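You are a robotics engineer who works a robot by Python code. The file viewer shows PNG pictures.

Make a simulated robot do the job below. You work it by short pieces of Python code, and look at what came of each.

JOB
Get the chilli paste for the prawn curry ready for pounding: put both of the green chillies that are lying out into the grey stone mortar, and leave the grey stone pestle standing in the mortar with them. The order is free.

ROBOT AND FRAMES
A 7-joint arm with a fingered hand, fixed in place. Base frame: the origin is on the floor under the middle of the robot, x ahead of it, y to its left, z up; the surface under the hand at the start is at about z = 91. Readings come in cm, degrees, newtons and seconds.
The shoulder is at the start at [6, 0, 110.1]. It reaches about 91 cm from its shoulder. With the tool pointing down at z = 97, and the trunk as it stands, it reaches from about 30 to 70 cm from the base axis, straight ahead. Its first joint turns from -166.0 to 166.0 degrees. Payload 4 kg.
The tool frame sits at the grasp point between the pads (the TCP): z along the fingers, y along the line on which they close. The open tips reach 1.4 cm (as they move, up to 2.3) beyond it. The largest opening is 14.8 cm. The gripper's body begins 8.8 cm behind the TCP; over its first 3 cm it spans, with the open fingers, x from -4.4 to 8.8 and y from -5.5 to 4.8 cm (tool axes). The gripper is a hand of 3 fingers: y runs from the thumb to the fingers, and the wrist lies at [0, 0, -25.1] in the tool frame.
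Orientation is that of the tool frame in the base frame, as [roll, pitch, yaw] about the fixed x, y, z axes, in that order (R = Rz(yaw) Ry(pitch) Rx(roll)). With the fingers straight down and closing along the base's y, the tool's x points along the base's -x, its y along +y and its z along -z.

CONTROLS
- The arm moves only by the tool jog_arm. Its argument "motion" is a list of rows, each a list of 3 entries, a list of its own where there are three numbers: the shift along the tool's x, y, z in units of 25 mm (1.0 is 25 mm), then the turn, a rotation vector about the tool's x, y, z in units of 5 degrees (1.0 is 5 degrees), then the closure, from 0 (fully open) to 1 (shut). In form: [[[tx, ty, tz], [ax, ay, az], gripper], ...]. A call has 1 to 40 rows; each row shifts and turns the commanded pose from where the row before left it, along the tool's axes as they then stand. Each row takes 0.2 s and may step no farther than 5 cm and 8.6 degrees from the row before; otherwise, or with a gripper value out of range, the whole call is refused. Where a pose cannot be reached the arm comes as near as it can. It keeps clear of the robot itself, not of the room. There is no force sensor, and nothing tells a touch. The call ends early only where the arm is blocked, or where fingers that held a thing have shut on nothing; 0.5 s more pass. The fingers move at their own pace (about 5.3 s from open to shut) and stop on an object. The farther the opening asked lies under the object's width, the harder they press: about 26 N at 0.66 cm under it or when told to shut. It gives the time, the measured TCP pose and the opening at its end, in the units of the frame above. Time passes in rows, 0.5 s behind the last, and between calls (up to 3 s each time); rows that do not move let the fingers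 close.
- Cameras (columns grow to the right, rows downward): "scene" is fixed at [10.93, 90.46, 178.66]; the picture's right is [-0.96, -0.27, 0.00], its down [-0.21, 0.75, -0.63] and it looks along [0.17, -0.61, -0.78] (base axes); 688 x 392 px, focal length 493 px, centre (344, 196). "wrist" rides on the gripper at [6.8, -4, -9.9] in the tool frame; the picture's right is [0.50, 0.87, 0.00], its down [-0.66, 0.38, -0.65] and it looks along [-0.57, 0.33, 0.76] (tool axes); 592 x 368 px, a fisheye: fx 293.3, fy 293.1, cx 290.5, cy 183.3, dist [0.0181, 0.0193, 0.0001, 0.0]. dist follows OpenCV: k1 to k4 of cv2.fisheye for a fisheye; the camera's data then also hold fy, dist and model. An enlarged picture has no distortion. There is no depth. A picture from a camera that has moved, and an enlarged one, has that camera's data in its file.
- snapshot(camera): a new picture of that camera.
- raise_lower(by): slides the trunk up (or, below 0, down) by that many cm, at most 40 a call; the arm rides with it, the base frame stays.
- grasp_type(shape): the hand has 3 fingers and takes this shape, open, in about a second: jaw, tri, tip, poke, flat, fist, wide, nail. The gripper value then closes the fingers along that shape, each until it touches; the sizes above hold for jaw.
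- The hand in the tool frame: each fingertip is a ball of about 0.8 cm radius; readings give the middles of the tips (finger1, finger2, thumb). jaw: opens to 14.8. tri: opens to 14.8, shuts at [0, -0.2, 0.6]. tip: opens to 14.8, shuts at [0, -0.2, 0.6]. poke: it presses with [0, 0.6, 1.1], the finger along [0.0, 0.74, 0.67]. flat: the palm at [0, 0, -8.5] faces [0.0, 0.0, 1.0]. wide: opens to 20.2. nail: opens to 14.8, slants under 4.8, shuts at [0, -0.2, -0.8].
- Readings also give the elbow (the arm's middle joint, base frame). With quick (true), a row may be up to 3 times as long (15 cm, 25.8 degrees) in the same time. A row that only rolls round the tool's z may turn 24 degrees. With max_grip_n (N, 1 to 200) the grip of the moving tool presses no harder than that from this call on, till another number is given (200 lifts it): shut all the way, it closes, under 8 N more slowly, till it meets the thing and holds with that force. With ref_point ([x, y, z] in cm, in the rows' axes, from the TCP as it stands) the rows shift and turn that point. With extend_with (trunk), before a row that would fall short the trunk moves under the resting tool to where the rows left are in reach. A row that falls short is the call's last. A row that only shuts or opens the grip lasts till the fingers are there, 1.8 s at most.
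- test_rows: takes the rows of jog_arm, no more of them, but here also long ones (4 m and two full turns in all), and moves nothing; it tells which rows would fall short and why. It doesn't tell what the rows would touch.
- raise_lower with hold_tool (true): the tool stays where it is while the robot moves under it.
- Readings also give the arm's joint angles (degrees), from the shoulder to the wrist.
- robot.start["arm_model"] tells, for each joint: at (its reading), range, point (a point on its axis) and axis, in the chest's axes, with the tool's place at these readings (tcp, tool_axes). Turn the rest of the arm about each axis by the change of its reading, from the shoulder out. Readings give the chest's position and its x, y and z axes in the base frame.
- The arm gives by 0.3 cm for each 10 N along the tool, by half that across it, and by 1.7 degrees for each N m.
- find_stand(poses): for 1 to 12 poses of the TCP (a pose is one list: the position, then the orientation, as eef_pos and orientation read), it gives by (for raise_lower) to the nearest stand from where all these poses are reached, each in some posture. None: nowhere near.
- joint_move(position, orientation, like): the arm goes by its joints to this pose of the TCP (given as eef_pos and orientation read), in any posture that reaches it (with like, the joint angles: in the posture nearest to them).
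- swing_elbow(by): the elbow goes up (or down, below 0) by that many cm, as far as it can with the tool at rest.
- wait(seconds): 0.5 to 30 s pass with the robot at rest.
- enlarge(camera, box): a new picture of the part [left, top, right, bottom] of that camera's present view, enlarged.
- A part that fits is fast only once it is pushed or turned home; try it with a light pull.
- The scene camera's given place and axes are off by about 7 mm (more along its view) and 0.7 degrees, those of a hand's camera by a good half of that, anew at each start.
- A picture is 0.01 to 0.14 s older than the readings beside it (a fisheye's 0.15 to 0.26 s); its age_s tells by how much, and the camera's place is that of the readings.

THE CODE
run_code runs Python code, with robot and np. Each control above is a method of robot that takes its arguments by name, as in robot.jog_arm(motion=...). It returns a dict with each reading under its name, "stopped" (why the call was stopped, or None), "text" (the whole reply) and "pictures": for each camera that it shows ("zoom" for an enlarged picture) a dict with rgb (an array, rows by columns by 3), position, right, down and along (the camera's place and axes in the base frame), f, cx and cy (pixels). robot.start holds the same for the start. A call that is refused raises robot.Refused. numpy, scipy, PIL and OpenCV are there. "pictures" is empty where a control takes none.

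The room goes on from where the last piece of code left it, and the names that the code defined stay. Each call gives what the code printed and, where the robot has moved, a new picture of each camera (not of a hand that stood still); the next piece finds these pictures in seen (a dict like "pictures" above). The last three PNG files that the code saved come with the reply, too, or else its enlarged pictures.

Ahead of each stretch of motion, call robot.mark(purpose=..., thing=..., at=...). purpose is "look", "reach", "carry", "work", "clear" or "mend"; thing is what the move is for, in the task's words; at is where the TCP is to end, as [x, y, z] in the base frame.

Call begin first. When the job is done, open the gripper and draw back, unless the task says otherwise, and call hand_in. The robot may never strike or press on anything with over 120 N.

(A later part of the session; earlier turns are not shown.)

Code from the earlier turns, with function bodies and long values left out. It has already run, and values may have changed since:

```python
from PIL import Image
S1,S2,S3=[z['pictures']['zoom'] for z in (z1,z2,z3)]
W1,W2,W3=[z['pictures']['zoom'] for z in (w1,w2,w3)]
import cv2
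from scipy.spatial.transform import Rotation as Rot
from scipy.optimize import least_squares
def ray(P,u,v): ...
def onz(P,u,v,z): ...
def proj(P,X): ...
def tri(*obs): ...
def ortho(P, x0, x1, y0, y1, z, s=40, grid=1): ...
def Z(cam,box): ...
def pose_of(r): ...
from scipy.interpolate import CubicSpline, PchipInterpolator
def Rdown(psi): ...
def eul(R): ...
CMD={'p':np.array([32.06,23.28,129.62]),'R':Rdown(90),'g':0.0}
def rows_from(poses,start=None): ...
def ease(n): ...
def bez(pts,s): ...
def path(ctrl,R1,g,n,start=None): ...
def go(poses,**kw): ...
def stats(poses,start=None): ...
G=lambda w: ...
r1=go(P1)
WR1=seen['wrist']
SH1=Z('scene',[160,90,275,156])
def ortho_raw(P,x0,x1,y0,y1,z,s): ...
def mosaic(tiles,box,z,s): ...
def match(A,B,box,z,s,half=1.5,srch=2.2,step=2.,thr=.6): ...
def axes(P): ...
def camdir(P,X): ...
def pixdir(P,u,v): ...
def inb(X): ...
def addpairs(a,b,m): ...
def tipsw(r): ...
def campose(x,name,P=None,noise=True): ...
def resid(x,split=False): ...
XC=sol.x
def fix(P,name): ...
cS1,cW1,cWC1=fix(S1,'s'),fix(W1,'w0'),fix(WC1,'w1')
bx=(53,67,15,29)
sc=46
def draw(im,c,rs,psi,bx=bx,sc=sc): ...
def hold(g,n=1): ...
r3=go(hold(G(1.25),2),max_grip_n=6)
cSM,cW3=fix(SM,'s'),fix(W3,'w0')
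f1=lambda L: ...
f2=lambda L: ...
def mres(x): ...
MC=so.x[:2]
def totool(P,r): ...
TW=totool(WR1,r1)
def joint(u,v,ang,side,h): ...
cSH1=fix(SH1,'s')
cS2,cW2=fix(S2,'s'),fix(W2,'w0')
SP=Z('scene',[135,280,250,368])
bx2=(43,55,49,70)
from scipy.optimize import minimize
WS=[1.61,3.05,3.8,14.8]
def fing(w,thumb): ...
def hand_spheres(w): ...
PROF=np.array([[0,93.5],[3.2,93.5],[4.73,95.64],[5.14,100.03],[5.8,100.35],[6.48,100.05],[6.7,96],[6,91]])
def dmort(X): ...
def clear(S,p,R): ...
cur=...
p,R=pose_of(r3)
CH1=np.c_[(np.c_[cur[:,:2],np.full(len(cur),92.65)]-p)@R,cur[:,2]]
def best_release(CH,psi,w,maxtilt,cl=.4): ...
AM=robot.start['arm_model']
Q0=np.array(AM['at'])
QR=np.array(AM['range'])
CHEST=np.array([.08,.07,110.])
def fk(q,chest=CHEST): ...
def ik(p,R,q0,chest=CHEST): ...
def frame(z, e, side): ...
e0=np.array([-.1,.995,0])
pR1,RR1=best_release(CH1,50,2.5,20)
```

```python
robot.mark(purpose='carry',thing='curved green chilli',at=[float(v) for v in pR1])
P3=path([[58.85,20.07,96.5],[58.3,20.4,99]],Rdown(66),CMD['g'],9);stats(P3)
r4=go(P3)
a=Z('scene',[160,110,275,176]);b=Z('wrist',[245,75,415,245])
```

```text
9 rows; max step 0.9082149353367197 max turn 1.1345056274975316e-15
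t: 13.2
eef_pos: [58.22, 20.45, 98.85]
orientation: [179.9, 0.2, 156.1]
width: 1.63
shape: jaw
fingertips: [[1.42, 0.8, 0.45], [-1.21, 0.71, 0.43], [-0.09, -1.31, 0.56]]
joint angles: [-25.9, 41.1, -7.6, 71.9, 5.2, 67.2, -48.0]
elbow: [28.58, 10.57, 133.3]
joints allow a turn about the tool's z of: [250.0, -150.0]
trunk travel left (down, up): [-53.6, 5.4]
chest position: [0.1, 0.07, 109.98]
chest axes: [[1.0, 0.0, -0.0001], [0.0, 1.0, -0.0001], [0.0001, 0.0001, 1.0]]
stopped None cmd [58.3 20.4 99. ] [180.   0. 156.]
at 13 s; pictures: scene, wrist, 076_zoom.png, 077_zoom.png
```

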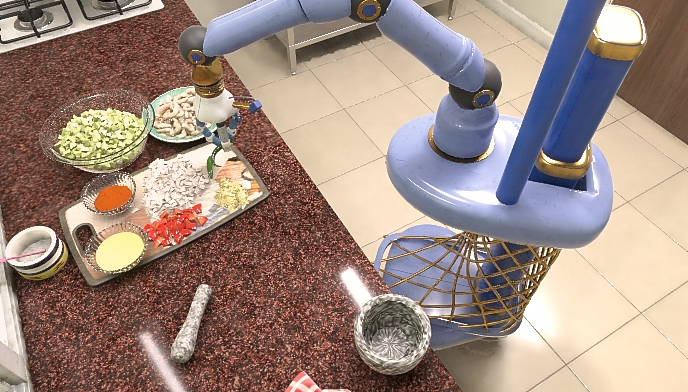

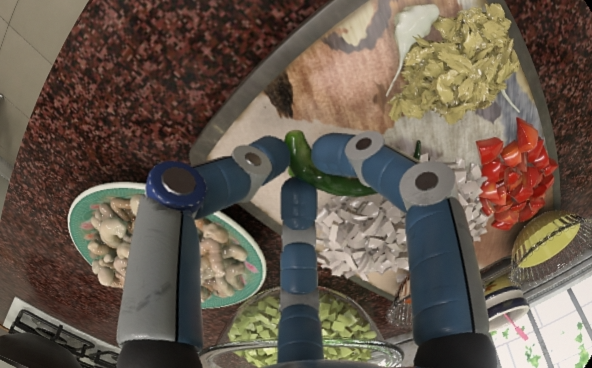

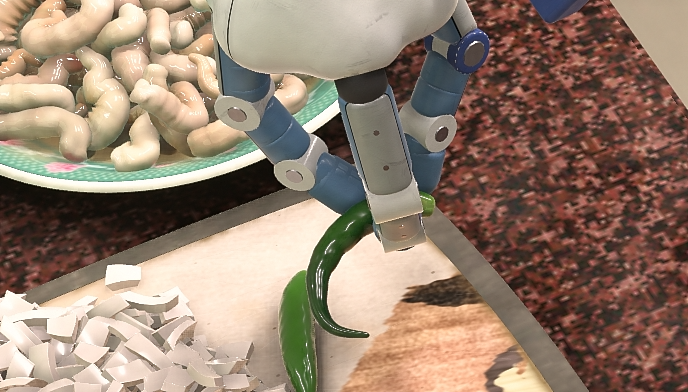

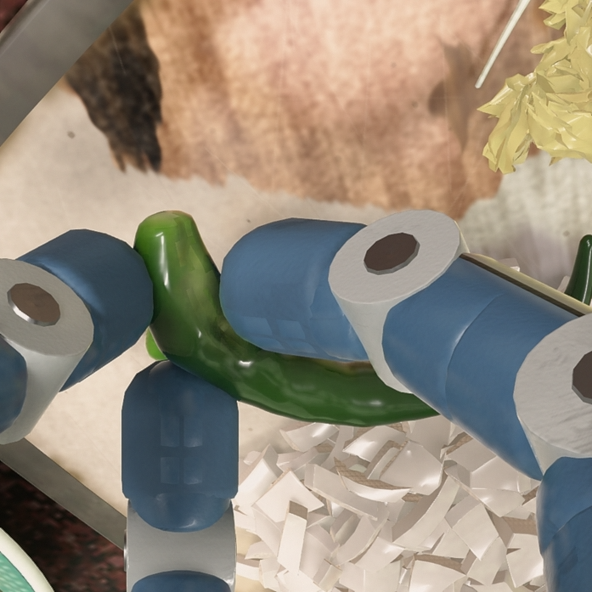

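```python
p,R=pose_of(r4);X,e=tri((fix(a,'s'),368,335),(fix(b,'w'),587,237));print('tail in tool',(X-p)@R,e,'model',CH1[-1])
P4=path([[55,23,108],[pR1[0]+3,pR1[1]-2,112],[pR1[0],pR1[1],104.5]],RR1,CMD['g'],24)
t=robot.test_rows(motion=stats(P4))['text'];print(t)
if 'every row is in reach' in t:
    r5=go(P4)
    a=Z('scene',[320,255,470,385]);b=Z('wrist',[190,20,470,300])
```

```text
tail in tool [3.68 4.66 1.66] [0.03, 0.03] model [3.82 4.45 0.82 0.12]
24 rows; max step 3.763173652039697 max turn 1.3732029270438018
every row is in reach
fingertips at the last pose, as now bent (base frame): [[11.1, 55.3, 103.7], [13.1, 53.6, 103.9], [11.0, 52.9, 104.3]]
t: 18.4
eef_pos: [11.94, 54.0, 104.37]
orientation: [-165.7, 4.6, 140.7]
width: 1.6
shape: jaw
fingertips: [[1.24, 0.79, 0.54], [-1.21, 0.71, 0.43], [-0.09, -1.31, 0.56]]
joint angles: [-82.2, 49.6, 0.1, 47.7, 3.6, 97.3, 32.2]
elbow: [9.46, 27.59, 129.29]
joints allow a turn about the tool's z of: [150.0, -220.0]
trunk travel left (down, up): [-53.6, 5.4]
chest position: [0.08, 0.09, 110.03]
chest axes: [[1.0, 0.0, 0.0], [0.0, 1.0, -0.0003], [0.0, 0.0003, 1.0]]
stopped None cmd [ 11.88  54.03 104.5 ] [-165.64    4.97  140.63]
at 18 s; pictures: scene, wrist, 081_zoom.png, 082_zoom.png
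```

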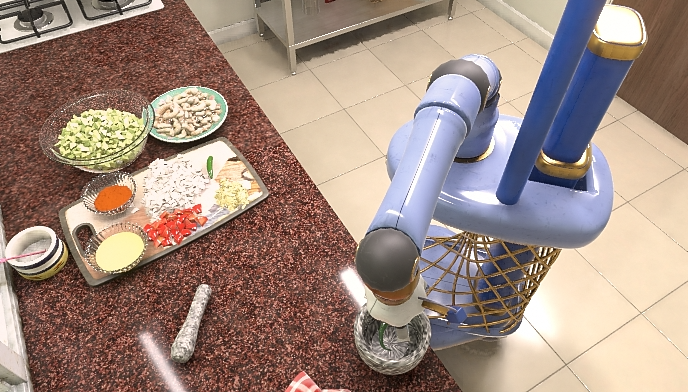

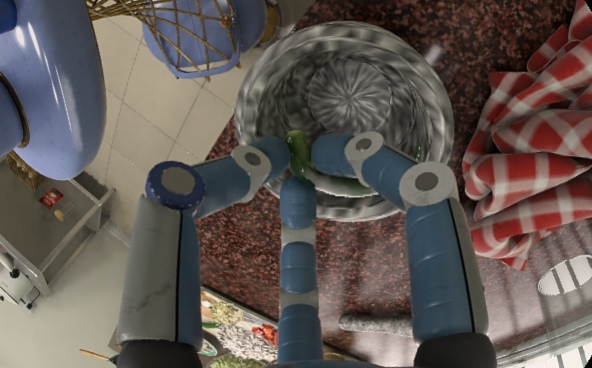

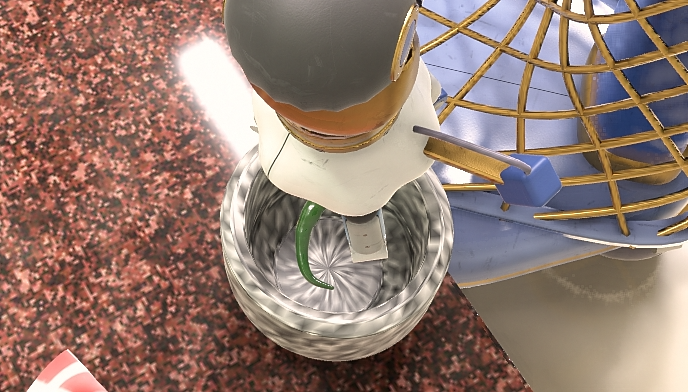

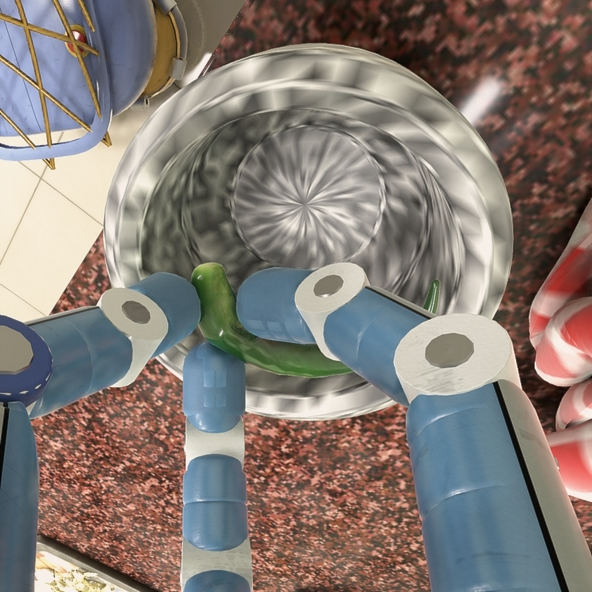

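```python
def overlay_mortar(P):
    im=P['rgb'].copy();t=np.linspace(0,6.283,90)
    for r,z in PROF[1:6]:
        for u,v in proj(P,np.c_[MC[0]+r*np.cos(t),MC[1]+r*np.sin(t),np.full(90,z)]): cv2.circle(im,(int(u),int(v)),1,(255,0,0),-1)
    return im
WM5=fix(b,'w');print(tri((cSM,333,238),(WM5,305,203)),onz(WM5,305,203,93.5))
Image.fromarray(overlay_mortar(WM5)).save('m1.png')
WP5=fix(Z('wrist',[332,295,422,355]),'w');Image.fromarray(WP5['rgb']).resize((1184,1184),Image.BICUBIC).save('p5.png')
SB5=fix(Z('scene',[160,130,275,196]),'s')
Image.fromarray(np.hstack([draw(ortho(P,*bx,92.65,sc),(62.05,22.35),(2.25,1.6),80) for P in (SB5,cW1)])).save('o1.png')
```

```text
(array([12.42, 55.26, 93.49]), [0.01, 0.01]) [12.41 55.26 93.5 ]
at 18 s; pictures: m1.png, p5.png, o1.png
```

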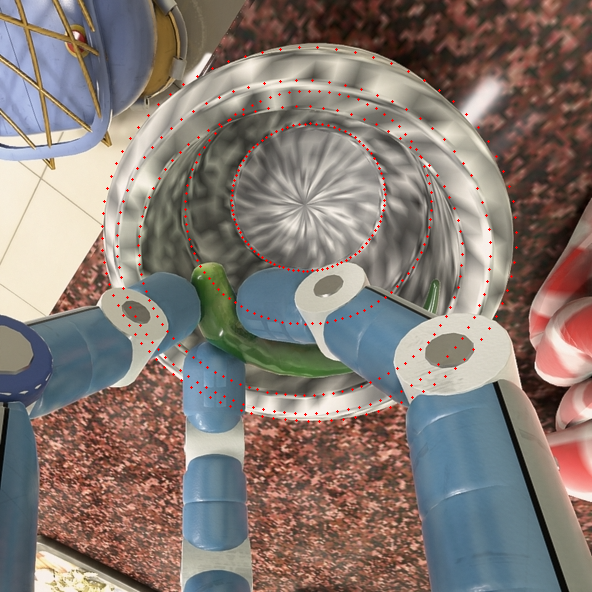

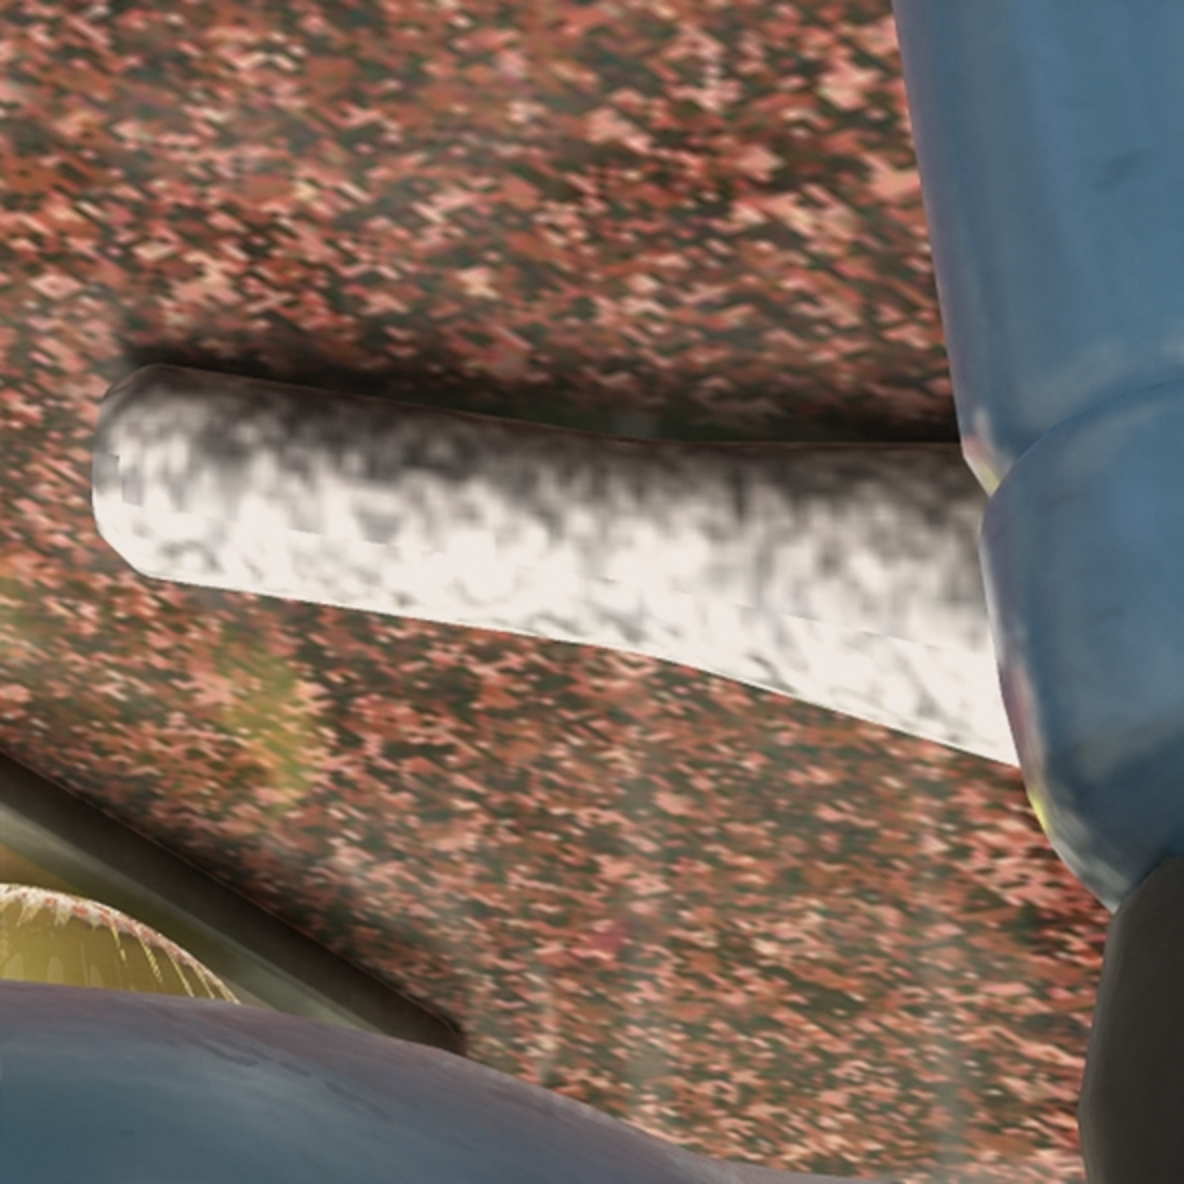

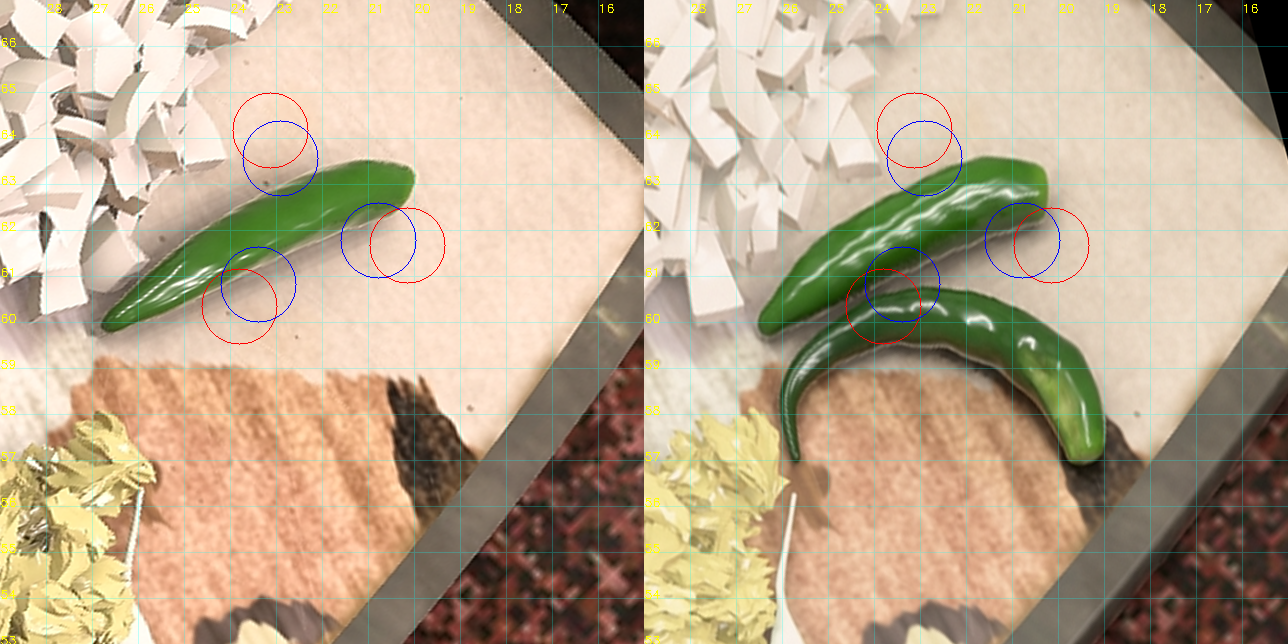

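```python
MC=np.array([12.43,55.26])
tgt=np.array([11.82,54.04,99.25])
print([clear(hand_spheres(w),tgt+[.05,-.03,-.13],RR1).min() for w in (1.61,2.7)])
P5=path([tgt],RR1,CMD['g'],9);stats(P5)
r6=go(P5)
robot.mark(purpose='clear',thing='curved green chilli',at=[float(v) for v in tgt])
r7=go(hold(G(2.7),2))
a=Z('scene',[320,265,470,385]);b=Z('wrist',[190,10,490,310])
```

```text
[np.float64(0.7842267930346745), np.float64(0.3555002850862896)]
9 rows; max step 0.8714645201330582 max turn 9.305764654279464e-15
t: 20.5
eef_pos: [11.84, 54.08, 99.11]
orientation: [-165.7, 4.6, 140.7]
width: 1.56
shape: jaw
fingertips: [[1.34, 0.67, 0.47], [-1.21, 0.71, 0.43], [-0.03, -1.42, 0.44]]
joint angles: [-82.0, 51.0, 0.3, 54.4, 3.4, 89.2, 31.7]
elbow: [9.99, 28.15, 128.51]
joints allow a turn about the tool's z of: [150.0, -220.0]
trunk travel left (down, up): [-53.6, 5.4]
chest position: [0.08, 0.09, 110.03]
chest axes: [[1.0, 0.0, 0.0], [0.0, 1.0, -0.0003], [0.0, 0.0003, 1.0]]
stopped None cmd [11.82 54.04 99.25] [-165.64    4.97  140.63]
t: 21.9
eef_pos: [11.83, 54.08, 99.11]
orientation: [-165.7, 4.6, 140.7]
width: 2.75
shape: jaw
fingertips: [[1.77, 0.98, 0.64], [-1.78, 0.99, 0.52], [0.01, -1.99, 0.68]]
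joint angles: [-82.0, 51.0, 0.3, 54.4, 3.4, 89.2, 31.7]
elbow: [9.81, 28.12, 128.19]
joints allow a turn about the tool's z of: [150.0, -220.0]
trunk travel left (down, up): [-53.6, 5.4]
chest position: [0.08, 0.09, 110.03]
chest axes: [[1.0, 0.0, 0.0], [0.0, 1.0, -0.0002], [0.0, 0.0002, 1.0]]
stopped None cmd [11.82 54.04 99.25] [-165.64    4.97  140.63]
at 22 s; pictures: scene, wrist, 088_zoom.png, 089_zoom.png
```

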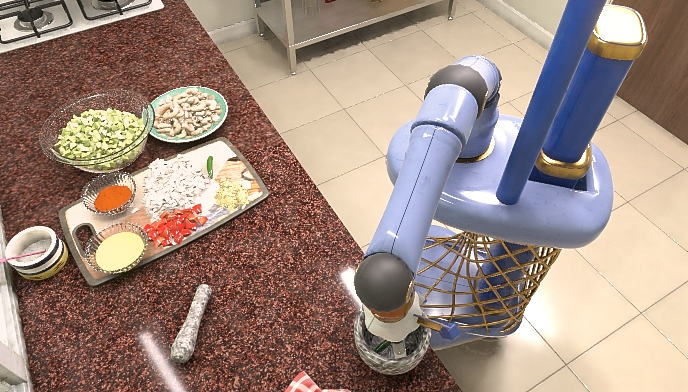

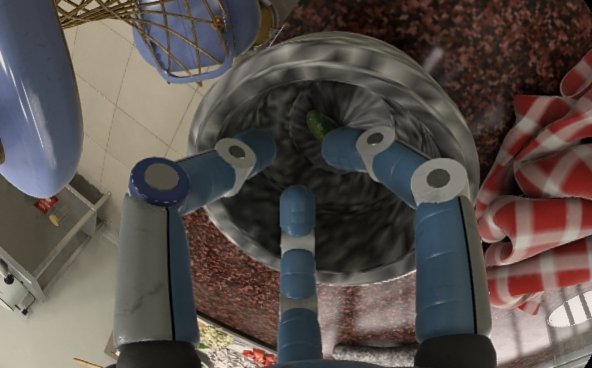

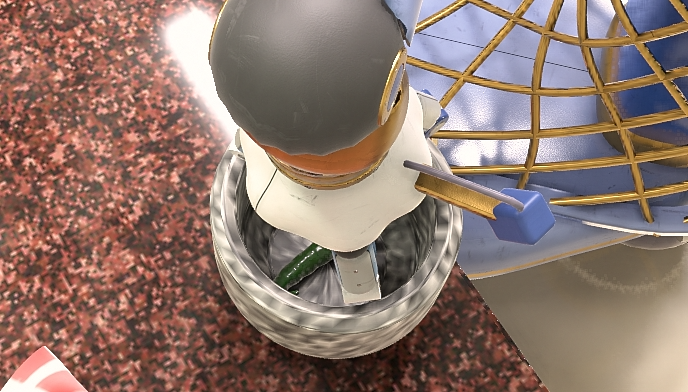

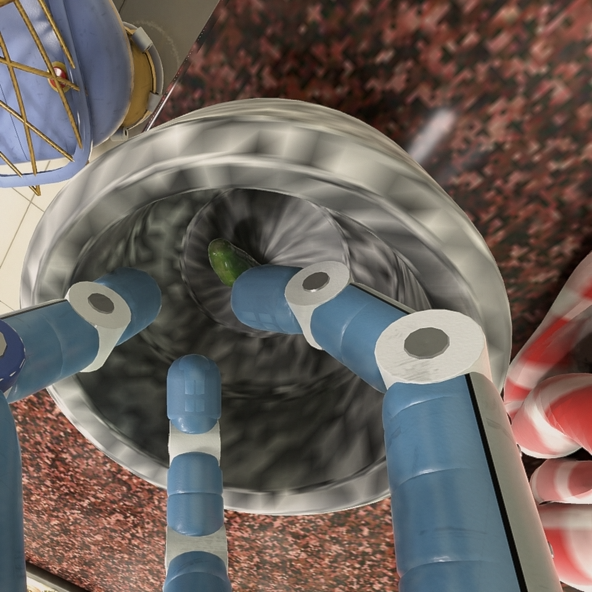

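```python
def overlay_sph(P,S,p,R,col=(255,0,0),im=None):
    im=P['rgb'].copy() if im is None else im;m=np.zeros(im.shape[:2],np.uint8)
    for s_ in S:
        t=R@s_[:3]+p;d=t-P['position'];d/=np.linalg.norm(d);e1=np.cross(d,[0,0,1]);e1/=np.linalg.norm(e1);e2=np.cross(d,e1)
        c=proj(P,[t+s_[3]*(np.cos(a)*e1+np.sin(a)*e2) for a in np.linspace(0,6.283,24)]);cv2.fillPoly(m,[c.astype(np.int32)],1)
    cs,_=cv2.findContours(m,cv2.RETR_LIST,cv2.CHAIN_APPROX_NONE);cv2.drawContours(im,cs,-1,col,1);return im
pG2=np.array([61.95,22.0,93.5]);RG2=Rdown(75);H=hand_spheres(3.2);H=H[H[:,2]>-3.3]
Image.fromarray(np.hstack([overlay_sph(cW1,H,pG2,RG2),overlay_sph(cWC1,H,pG2,RG2)])).save('o1.png')
Image.fromarray(overlay_sph(cS1,H,pG2,RG2)).resize((1376,784)).save('o2.png')
print(tri((cW1,243,441),(cWC1,307,479)),tri((cW1,213,488),(cWC1,290,565)))
```

```text
(array([63.69, 23.89, 92.07]), [0.04, 0.04]) (array([64.41, 23.47, 94.06]), [0.22, 0.22])
at 22 s; pictures: o1.png, o2.png
```

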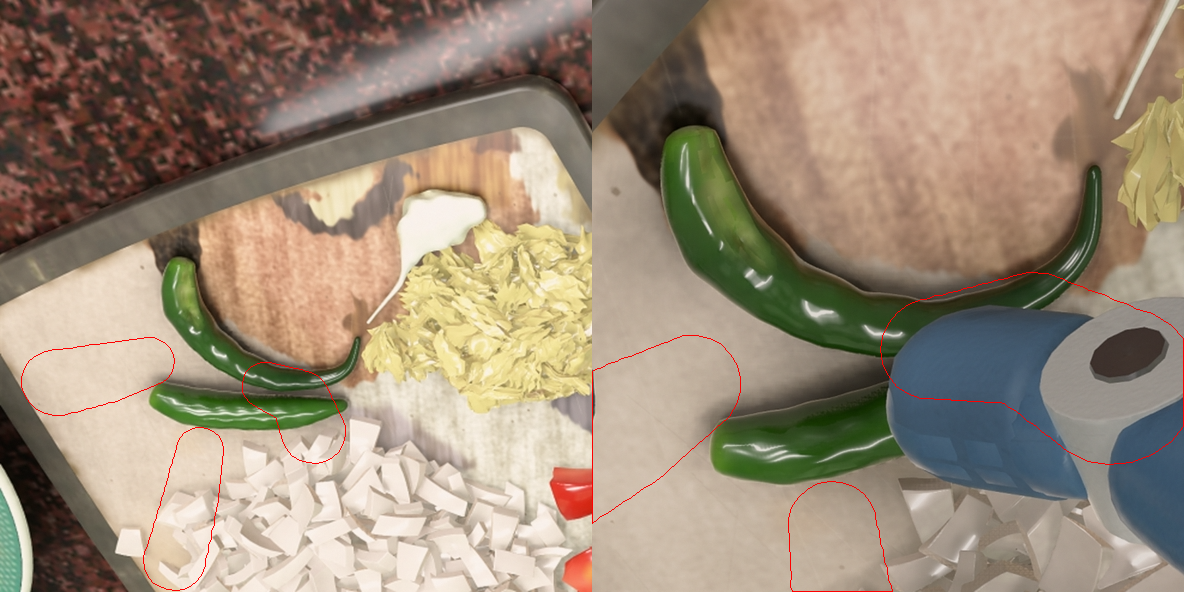

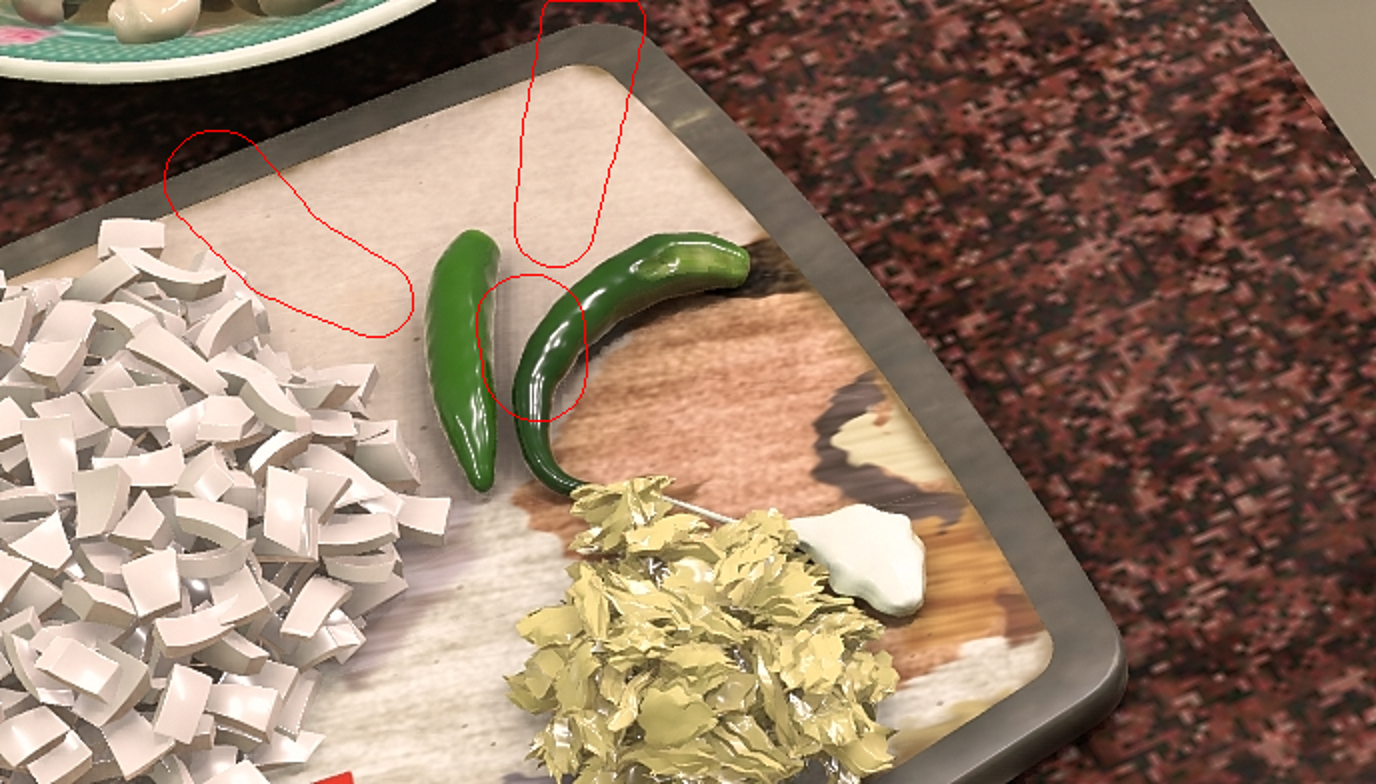

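```python
pG2=np.array([61.97,22.1,93.56]);RG2=Rdown(76)
robot.mark(purpose='reach',thing='straight green chilli',at=[float(v) for v in pG2])
c=CMD['p']
P6=path([c+[0,0,9],c+[3,-2,14],[pG2[0]-4,pG2[1]+2,110],[pG2[0],pG2[1],105],[pG2[0],pG2[1],97]],RG2,G(3.2),28)
P6=[(p,R,G(3.2) if p[2]>102 or i>8 else G(2.7)) for i,(p,R,g) in enumerate(P6)]
print(np.array([clear(hand_spheres(3.2 if g<.8 else 2.7),p,R).min() for p,R,g in P6[:10]]))
t=robot.test_rows(motion=stats(P6))['text'];print(t)
if 'every row is in reach' in t:
    r8=go(P6)
    a=fix(Z('scene',[160,122,275,188]),'s');b=fix(Z('wrist',[235,70,405,240]),'w');SM8=fix(Z('scene',[335,295,450,370]),'s')
    Image.fromarray(np.hstack([draw(ortho(P,*bx,92.65,sc),(61.92,22.15),(2.35,1.63),76) for P in (a,b)])).save('o1.png')
    Image.fromarray(SM8['rgb']).save('m1.png')
```

```text
[0.5  0.78 1.33 2.35 3.25 4.3  5.35 6.08 7.67 9.75]
28 rows; max step 3.7253443889766458 max turn 1.6066422452891993
every row is in reach
fingertips at the last pose, as now bent (base frame): [[60.4, 23.5, 96.3], [63.9, 22.6, 96.4], [61.4, 20.1, 96.3]]
t: 27.9
eef_pos: [61.97, 22.31, 96.8]
orientation: [-179.7, 0.0, 165.9]
width: 3.32
shape: jaw
fingertips: [[2.02, 1.22, 0.6], [-1.93, 1.22, 0.49], [-0.04, -2.42, 0.59]]
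joint angles: [-23.9, 50.9, -4.6, 57.3, 3.6, 72.2, -56.1]
elbow: [32.24, 11.31, 128.29]
joints allow a turn about the tool's z of: [250.0, -130.0]
trunk travel left (down, up): [-53.6, 5.4]
chest position: [0.09, 0.08, 110.02]
chest axes: [[1.0, 0.0, -0.0001], [0.0, 1.0, -0.0002], [0.0001, 0.0002, 1.0]]
stopped None cmd [61.97 22.1  97.  ] [180.   0. 166.]
at 28 s; pictures: scene, wrist, o1.png, m1.png
```

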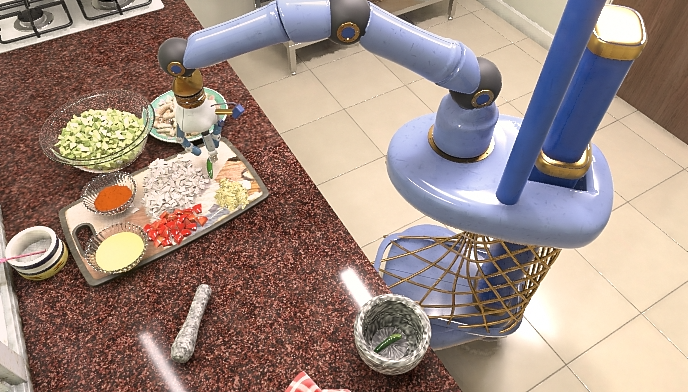

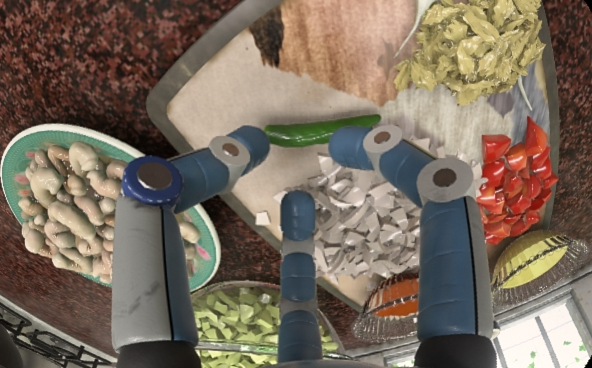

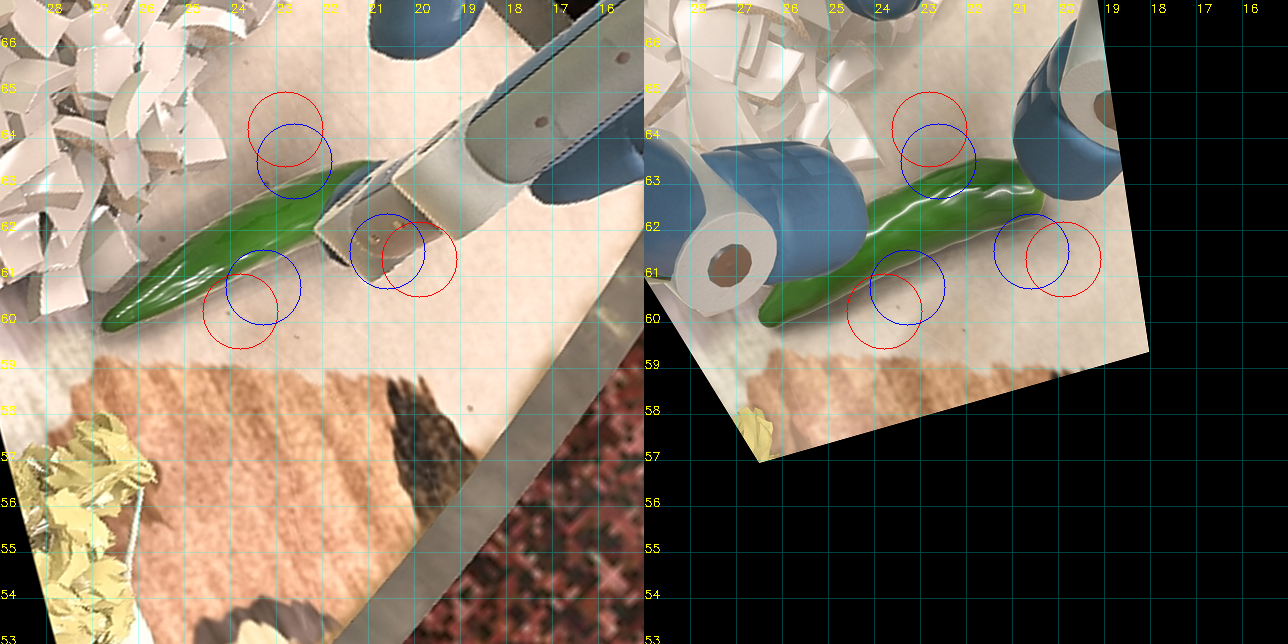

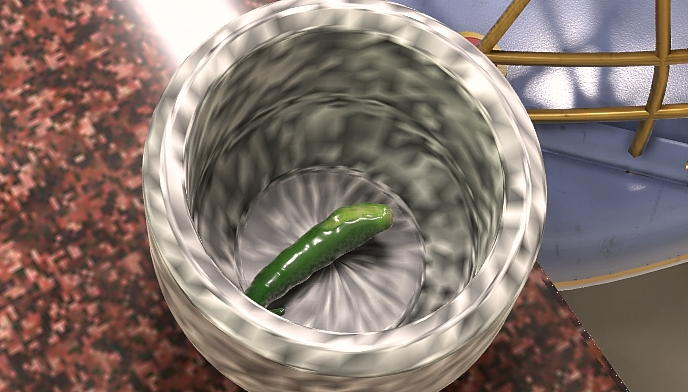

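```python
P7=path([[61.97,22.0,95.5],[61.97,22.0,93.62]],Rdown(78),CMD['g'],7);stats(P7)
r9=go(P7)
a=Z('scene',[160,122,275,188]);b=Z('wrist',[225,85,385,245])
```

```text
7 rows; max step 0.7197989267959626 max turn 0.4256559766763822
t: 29.4
eef_pos: [61.89, 21.93, 93.63]
orientation: [-179.8, 0.0, 167.9]
width: 3.32
shape: jaw
fingertips: [[2.02, 1.22, 0.6], [-1.93, 1.22, 0.49], [-0.04, -2.42, 0.59]]
joint angles: [-23.5, 52.3, -3.9, 60.4, 3.2, 67.4, -58.1]
elbow: [32.83, 11.17, 128.08]
joints allow a turn about the tool's z of: [250.0, -130.0]
trunk travel left (down, up): [-53.6, 5.4]
chest position: [0.09, 0.07, 110.02]
chest axes: [[1.0, 0.0, -0.0001], [0.0, 1.0, -0.0001], [0.0001, 0.0001, 1.0]]
stopped None cmd [61.97 22.   93.62] [180.   0. 168.]
at 29 s; pictures: scene, wrist, 098_zoom.png, 099_zoom.png
```

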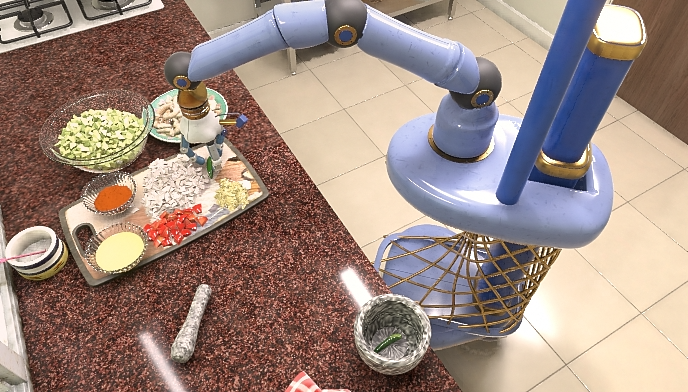

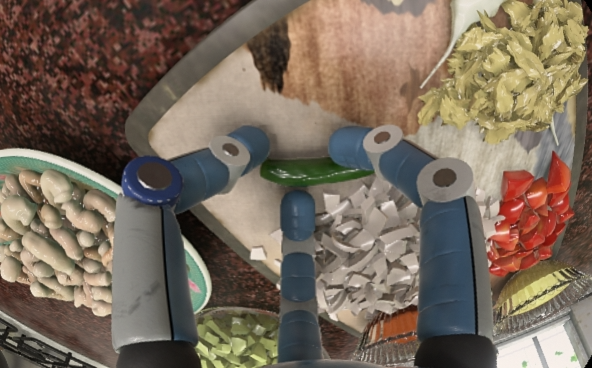

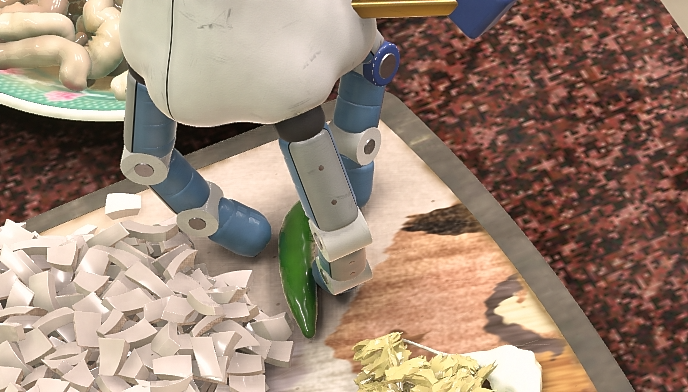

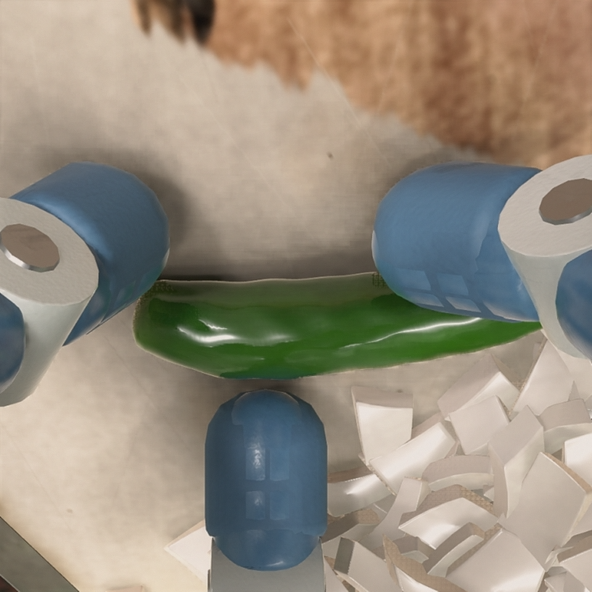

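```python
q=np.array([62.0,22.1,93.53])
r10=go([(q,CMD['R'],G(1.25))]*3,max_grip_n=6)
a=Z('scene',[160,122,275,188]);b=Z('wrist',[225,85,385,245])
```

```text
t: 30.5
eef_pos: [61.98, 22.1, 93.55]
orientation: [-179.8, 0.1, 167.9]
width: 2.01
shape: jaw
fingertips: [[1.18, 0.46, 0.35], [-1.49, 0.92, 0.51], [0.02, -1.48, 0.48]]
joint angles: [-23.6, 52.6, -3.9, 60.0, 3.1, 67.5, -58.0]
elbow: [32.49, 11.24, 127.44]
joints allow a turn about the tool's z of: [250.0, -130.0]
trunk travel left (down, up): [-53.6, 5.4]
chest position: [0.09, 0.08, 110.02]
chest axes: [[1.0, 0.0, -0.0001], [0.0, 1.0, -0.0001], [0.0001, 0.0001, 1.0]]
stopped None cmd [62.   22.1  93.53] [180.   0. 168.]
at 31 s; pictures: scene, wrist, 102_zoom.png, 103_zoom.png
```

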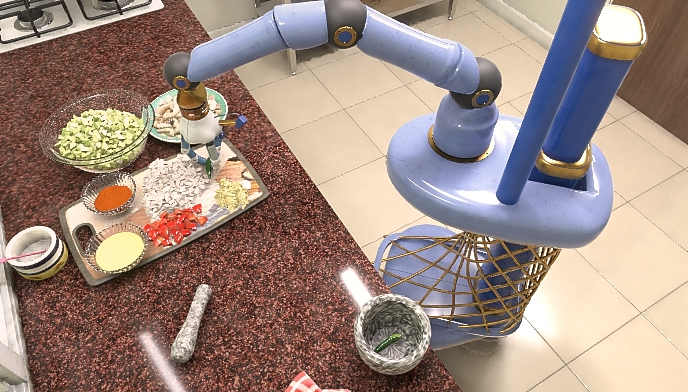

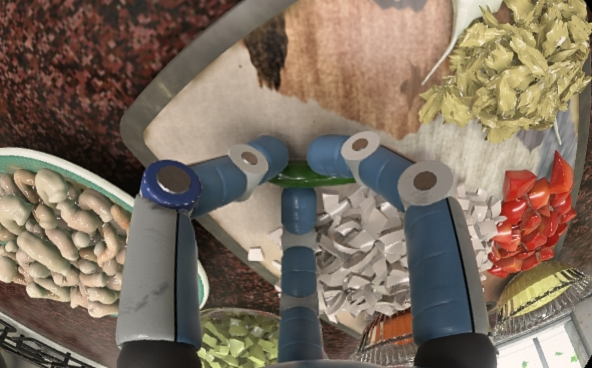

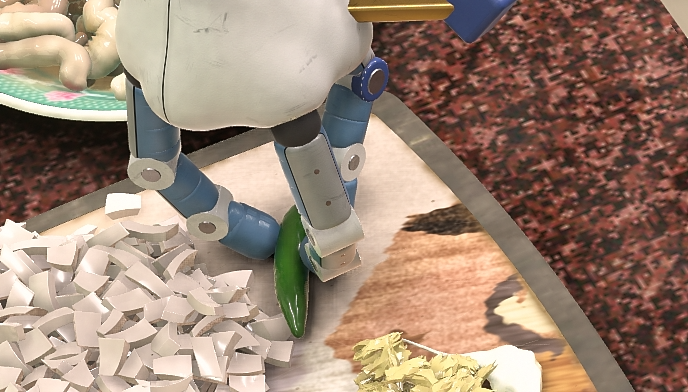

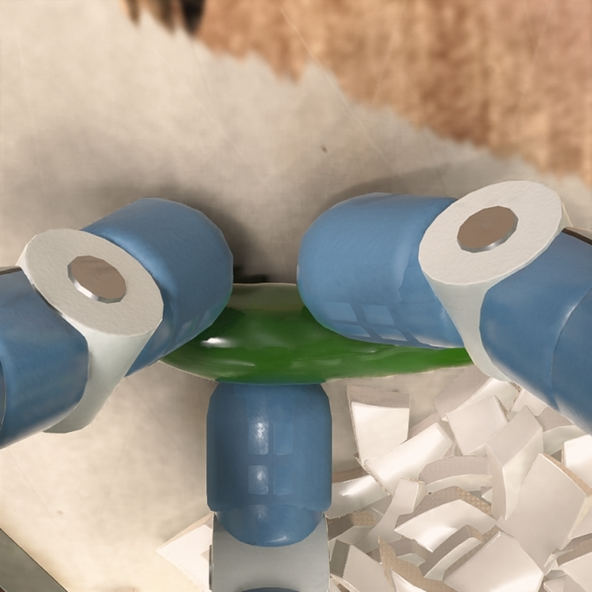

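```python
robot.mark(purpose='carry',thing='straight green chilli',at=[12.4,55.0,98.5])
P8=path([[62.0,22.1,96.5],[61.3,22.3,99]],CMD['R'],CMD['g'],9);stats(P8)
r11=go(P8)
a=Z('scene',[160,110,275,176]);b=Z('wrist',[245,75,415,245])
SM8=fix(Z('scene',[335,305,450,371]),'s')
Image.fromarray(SM8['rgb'][60:340,180:520]).resize((1020,840),Image.BICUBIC).save('m1.png')
Image.fromarray(a['rgb']).save('a.png');Image.fromarray(b['rgb']).save('b.png')
```

```text
9 rows; max step 0.918913243712626 max turn 1.5729016530349316e-15
t: 32.7
eef_pos: [61.35, 22.32, 98.96]
orientation: [-179.8, 0.1, 167.9]
width: 1.77
shape: jaw
fingertips: [[1.1, 0.53, 0.24], [-1.49, 0.88, 0.6], [0.04, -1.39, 0.54]]
joint angles: [-23.9, 48.4, -3.7, 58.2, 2.7, 73.4, -57.3]
elbow: [31.4, 10.81, 129.68]
joints allow a turn about the tool's z of: [250.0, -130.0]
trunk travel left (down, up): [-53.6, 5.4]
chest position: [0.09, 0.07, 110.02]
chest axes: [[1.0, 0.0, -0.0001], [0.0, 1.0, -0.0001], [0.0001, 0.0001, 1.0]]
stopped None cmd [61.3 22.3 99. ] [180.   0. 168.]
at 33 s; pictures: scene, wrist, m1.png, a.png, b.png
```

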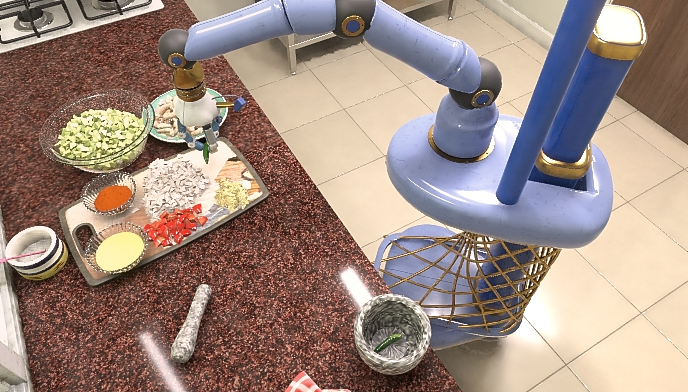

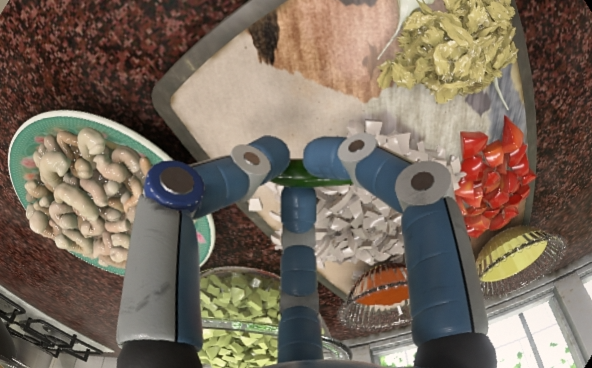

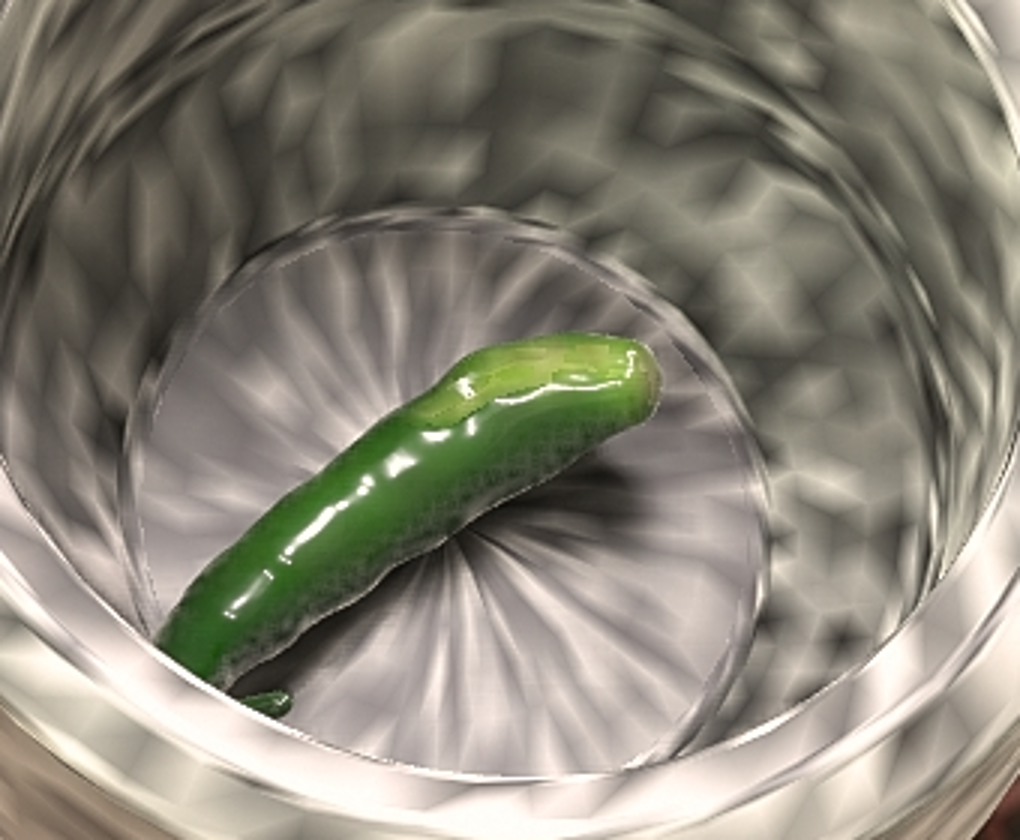

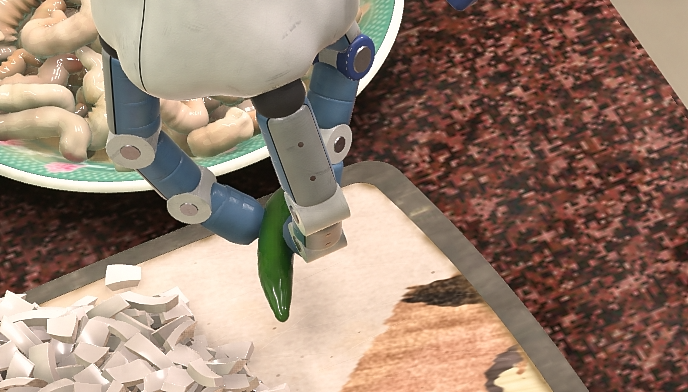

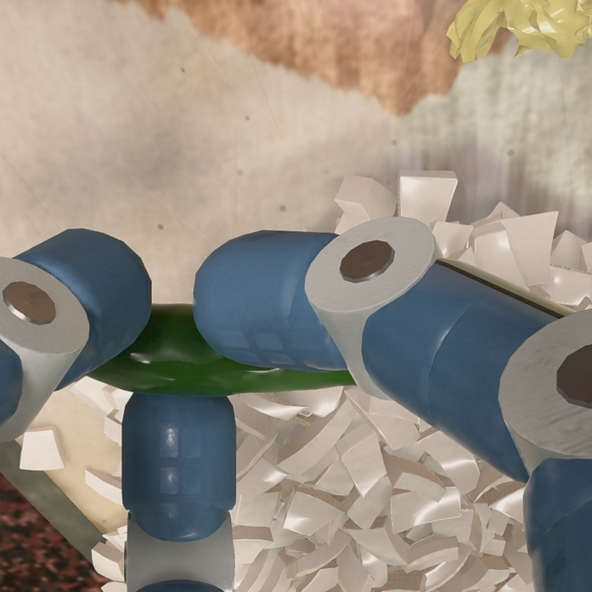

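```python
curM=np.c_[cur[:,:2]-[59,22],np.zeros(len(cur))];curM=np.vstack([[-2.0,-2.48,0],curM]);curR=np.r_[.42,cur[:,2]]
tt=np.linspace(0,len(curM)-1,60);curD=np.array([np.interp(tt,np.arange(len(curM)),curM[:,k]) for k in range(3)]).T;curDR=np.interp(tt,np.arange(len(curM)),curR)
g1=lambda L:np.array([(180+u/3,60+v/3) for u,v in L])
cl=g1([(570,395),(490,425),(420,485),(330,540),(250,605),(195,655)]);ends=g1([(640,382),(284,703)])
def fitc(x):
    X=curD@Rot.from_rotvec(x[3:]).as_matrix().T+x[:3];uv=proj(SM8,X)
    r=[np.min(np.linalg.norm(uv-c,axis=1)) for c in cl]+list(uv[0]-ends[0])+list(uv[-1]-ends[1])
    return np.r_[r,30*(X[:,2]-curDR-93.5).min()]
rng=np.random.default_rng(1);S_=[least_squares(fitc,np.r_[MC,95,Rot.random(random_state=k).as_rotvec()]) for k in range(30)];S_.sort(key=lambda s:s.cost)
for s_ in S_[:12:3]:
    X=curM@Rot.from_rotvec(s_.x[3:]).as_matrix().T+s_.x[:3];print(round(s_.cost,1),(X-[*MC,93.5])[[0,3,5,7,9,11]].round(1).tolist(),(dmort(X)-curR).min())
st=np.array([[63.0,20.7,.55],[62.85,21.5,.62],[62.55,22.5,.62],[62.15,23.5,.62],[61.7,24.5,.55],[61.0,25.6,.42],[60.3,26.6,.2]])
p,R=pose_of(r10);CH2=np.c_[(np.c_[st[:,:2],np.full(len(st),92.65)]-p)@R,st[:,2]]
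p,R=pose_of(r11);Image.fromarray(overlay_sph(fix(a,'s'),CH2,p,R)).save('a.png')
def best_release2(CH,psi,w,maxtilt,u,off,cl=.4):
    H=hand_spheres(w);com=(CH[:,:3]*CH[:,3:]**2).sum(0)/(CH[:,3]**2).sum();best=None
    def pr(x): return np.array([MC[0]+x[0],MC[1]+x[1],x[2]]),Rot.from_rotvec([x[3]*10,x[4]*10,0],degrees=True).as_matrix()@Rdown(psi)
    C=lambda x:pr(x)[0]+pr(x)[1]@com
    for k in range(8):
        s=minimize(lambda x:C(x)[2],np.r_[rng.normal(0,1,2),104,rng.normal(0,1,2)],method='SLSQP',constraints=[{'type':'ineq','fun':lambda x:np.r_[clear(H,*pr(x))-cl,clear(CH,*pr(x))-cl,(maxtilt/10)**2-x[3]**2-x[4]**2,(C(x)[:2]-MC)@u-off]}])
        if s.success and (best is None or s.fun<best.fun): best=s
    print(off,maxtilt,'com',C(best.x)-[*MC,0],best.x);return pr(best.x)
u=np.array([np.cos(np.radians(-43)),np.sin(np.radians(-43))])
for off in (1.2,1.6,2.0):
    for mt in (12,25): best_release2(CH2,20,2.75,mt,u,off)
```

```text
15.8 [[-1.5, -1.0, 2.1], [-0.1, -0.4, 0.7], [1.4, 1.3, 0.8], [2.1, 2.9, 1.7], [2.1, 4.2, 3.3], [1.0, 4.1, 4.6]] -0.09651179671024973
16.7 [[-1.6, 0.5, 5.4], [-0.1, 1.8, 6.0], [1.3, 3.0, 4.8], [2.1, 3.6, 3.1], [2.1, 3.4, 1.1], [1.1, 2.4, 0.1]] -0.28876366612669063
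25.8 [[-1.4, 0.6, 5.5], [-0.0, 2.0, 6.1], [1.4, 3.2, 4.8], [2.2, 3.7, 3.0], [2.1, 3.4, 1.0], [1.1, 2.4, 0.1]] -0.3453757819728297
26.7 [[-1.5, 0.6, 5.5], [-0.0, 2.0, 6.1], [1.4, 3.2, 4.8], [2.2, 3.6, 3.0], [2.1, 3.4, 1.0], [1.1, 2.3, 0.1]] -0.3296588311763618
1.2 12 com [ 1.06 -0.63 98.45] [ 0.11 -0.66 99.24 -0.91 -0.78]
1.2 25 com [ 0.78 -0.93 98.38] [-0.13 -0.89 99.22 -1.31 -0.48]
1.6 12 com [ 1.35 -0.9  98.92] [ 0.4  -0.92 99.72 -0.92 -0.77]
1.6 25 com [ 1.2  -1.06 98.49] [ 0.23 -1.01 99.25 -1.44 -0.92]
2.0 12 com [ 1.62 -1.2  99.37] [  0.67  -1.22 100.17  -0.95  -0.73]
2.0 25 com [ 1.4  -1.43 98.65] [ 0.4  -1.33 99.37 -1.84 -1.16]
at 33 s; pictures: a.png
```

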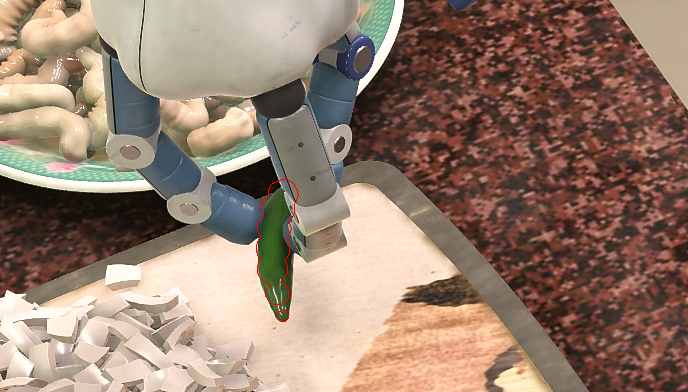

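```python
C1X=S_[0].x
pR2,RR2=best_release2(CH2,20,2.75,25,u,1.7)
robot.mark(purpose='carry',thing='straight green chilli',at=[float(v) for v in pR2])
P9=path([[58,24.5,108],[pR2[0]+3,pR2[1]-2,112],[pR2[0],pR2[1],104.5]],RR2,CMD['g'],26)
t=robot.test_rows(motion=stats(P9))['text'];print(t)
if 'every row is in reach' in t:
    r12=go(P9)
    a=Z('scene',[320,255,470,385]);b=Z('wrist',[190,10,470,290])
```

```text
1.7 25 com [ 1.25 -1.15 98.53] [ 0.28 -1.09 99.28 -1.54 -0.98]
26 rows; max step 3.5204559200669387 max turn 3.4868352737787776
every row is in reach
fingertips at the last pose, as now bent (base frame): [[12.8, 55.2, 103.9], [14.0, 52.9, 104.4], [11.4, 53.5, 103.9]]
t: 38.5
eef_pos: [12.67, 54.18, 104.4]
orientation: [176.0, 17.5, 109.6]
width: 1.77
shape: jaw
fingertips: [[1.1, 0.53, 0.24], [-1.49, 0.88, 0.6], [0.04, -1.39, 0.54]]
joint angles: [-91.0, 50.0, -8.1, 47.8, -4.7, 96.7, 64.8]
elbow: [5.81, 28.38, 129.18]
joints allow a turn about the tool's z of: [120.0, -250.0]
trunk travel left (down, up): [-53.6, 5.4]
chest position: [0.08, 0.08, 110.03]
chest axes: [[1.0, 0.0, 0.0], [0.0, 1.0, -0.0002], [0.0, 0.0002, 1.0]]
stopped None cmd [ 12.71  54.17 104.5 ] [175.89  17.77 109.36]
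at 39 s; pictures: scene, wrist, 112_zoom.png, 113_zoom.png
```

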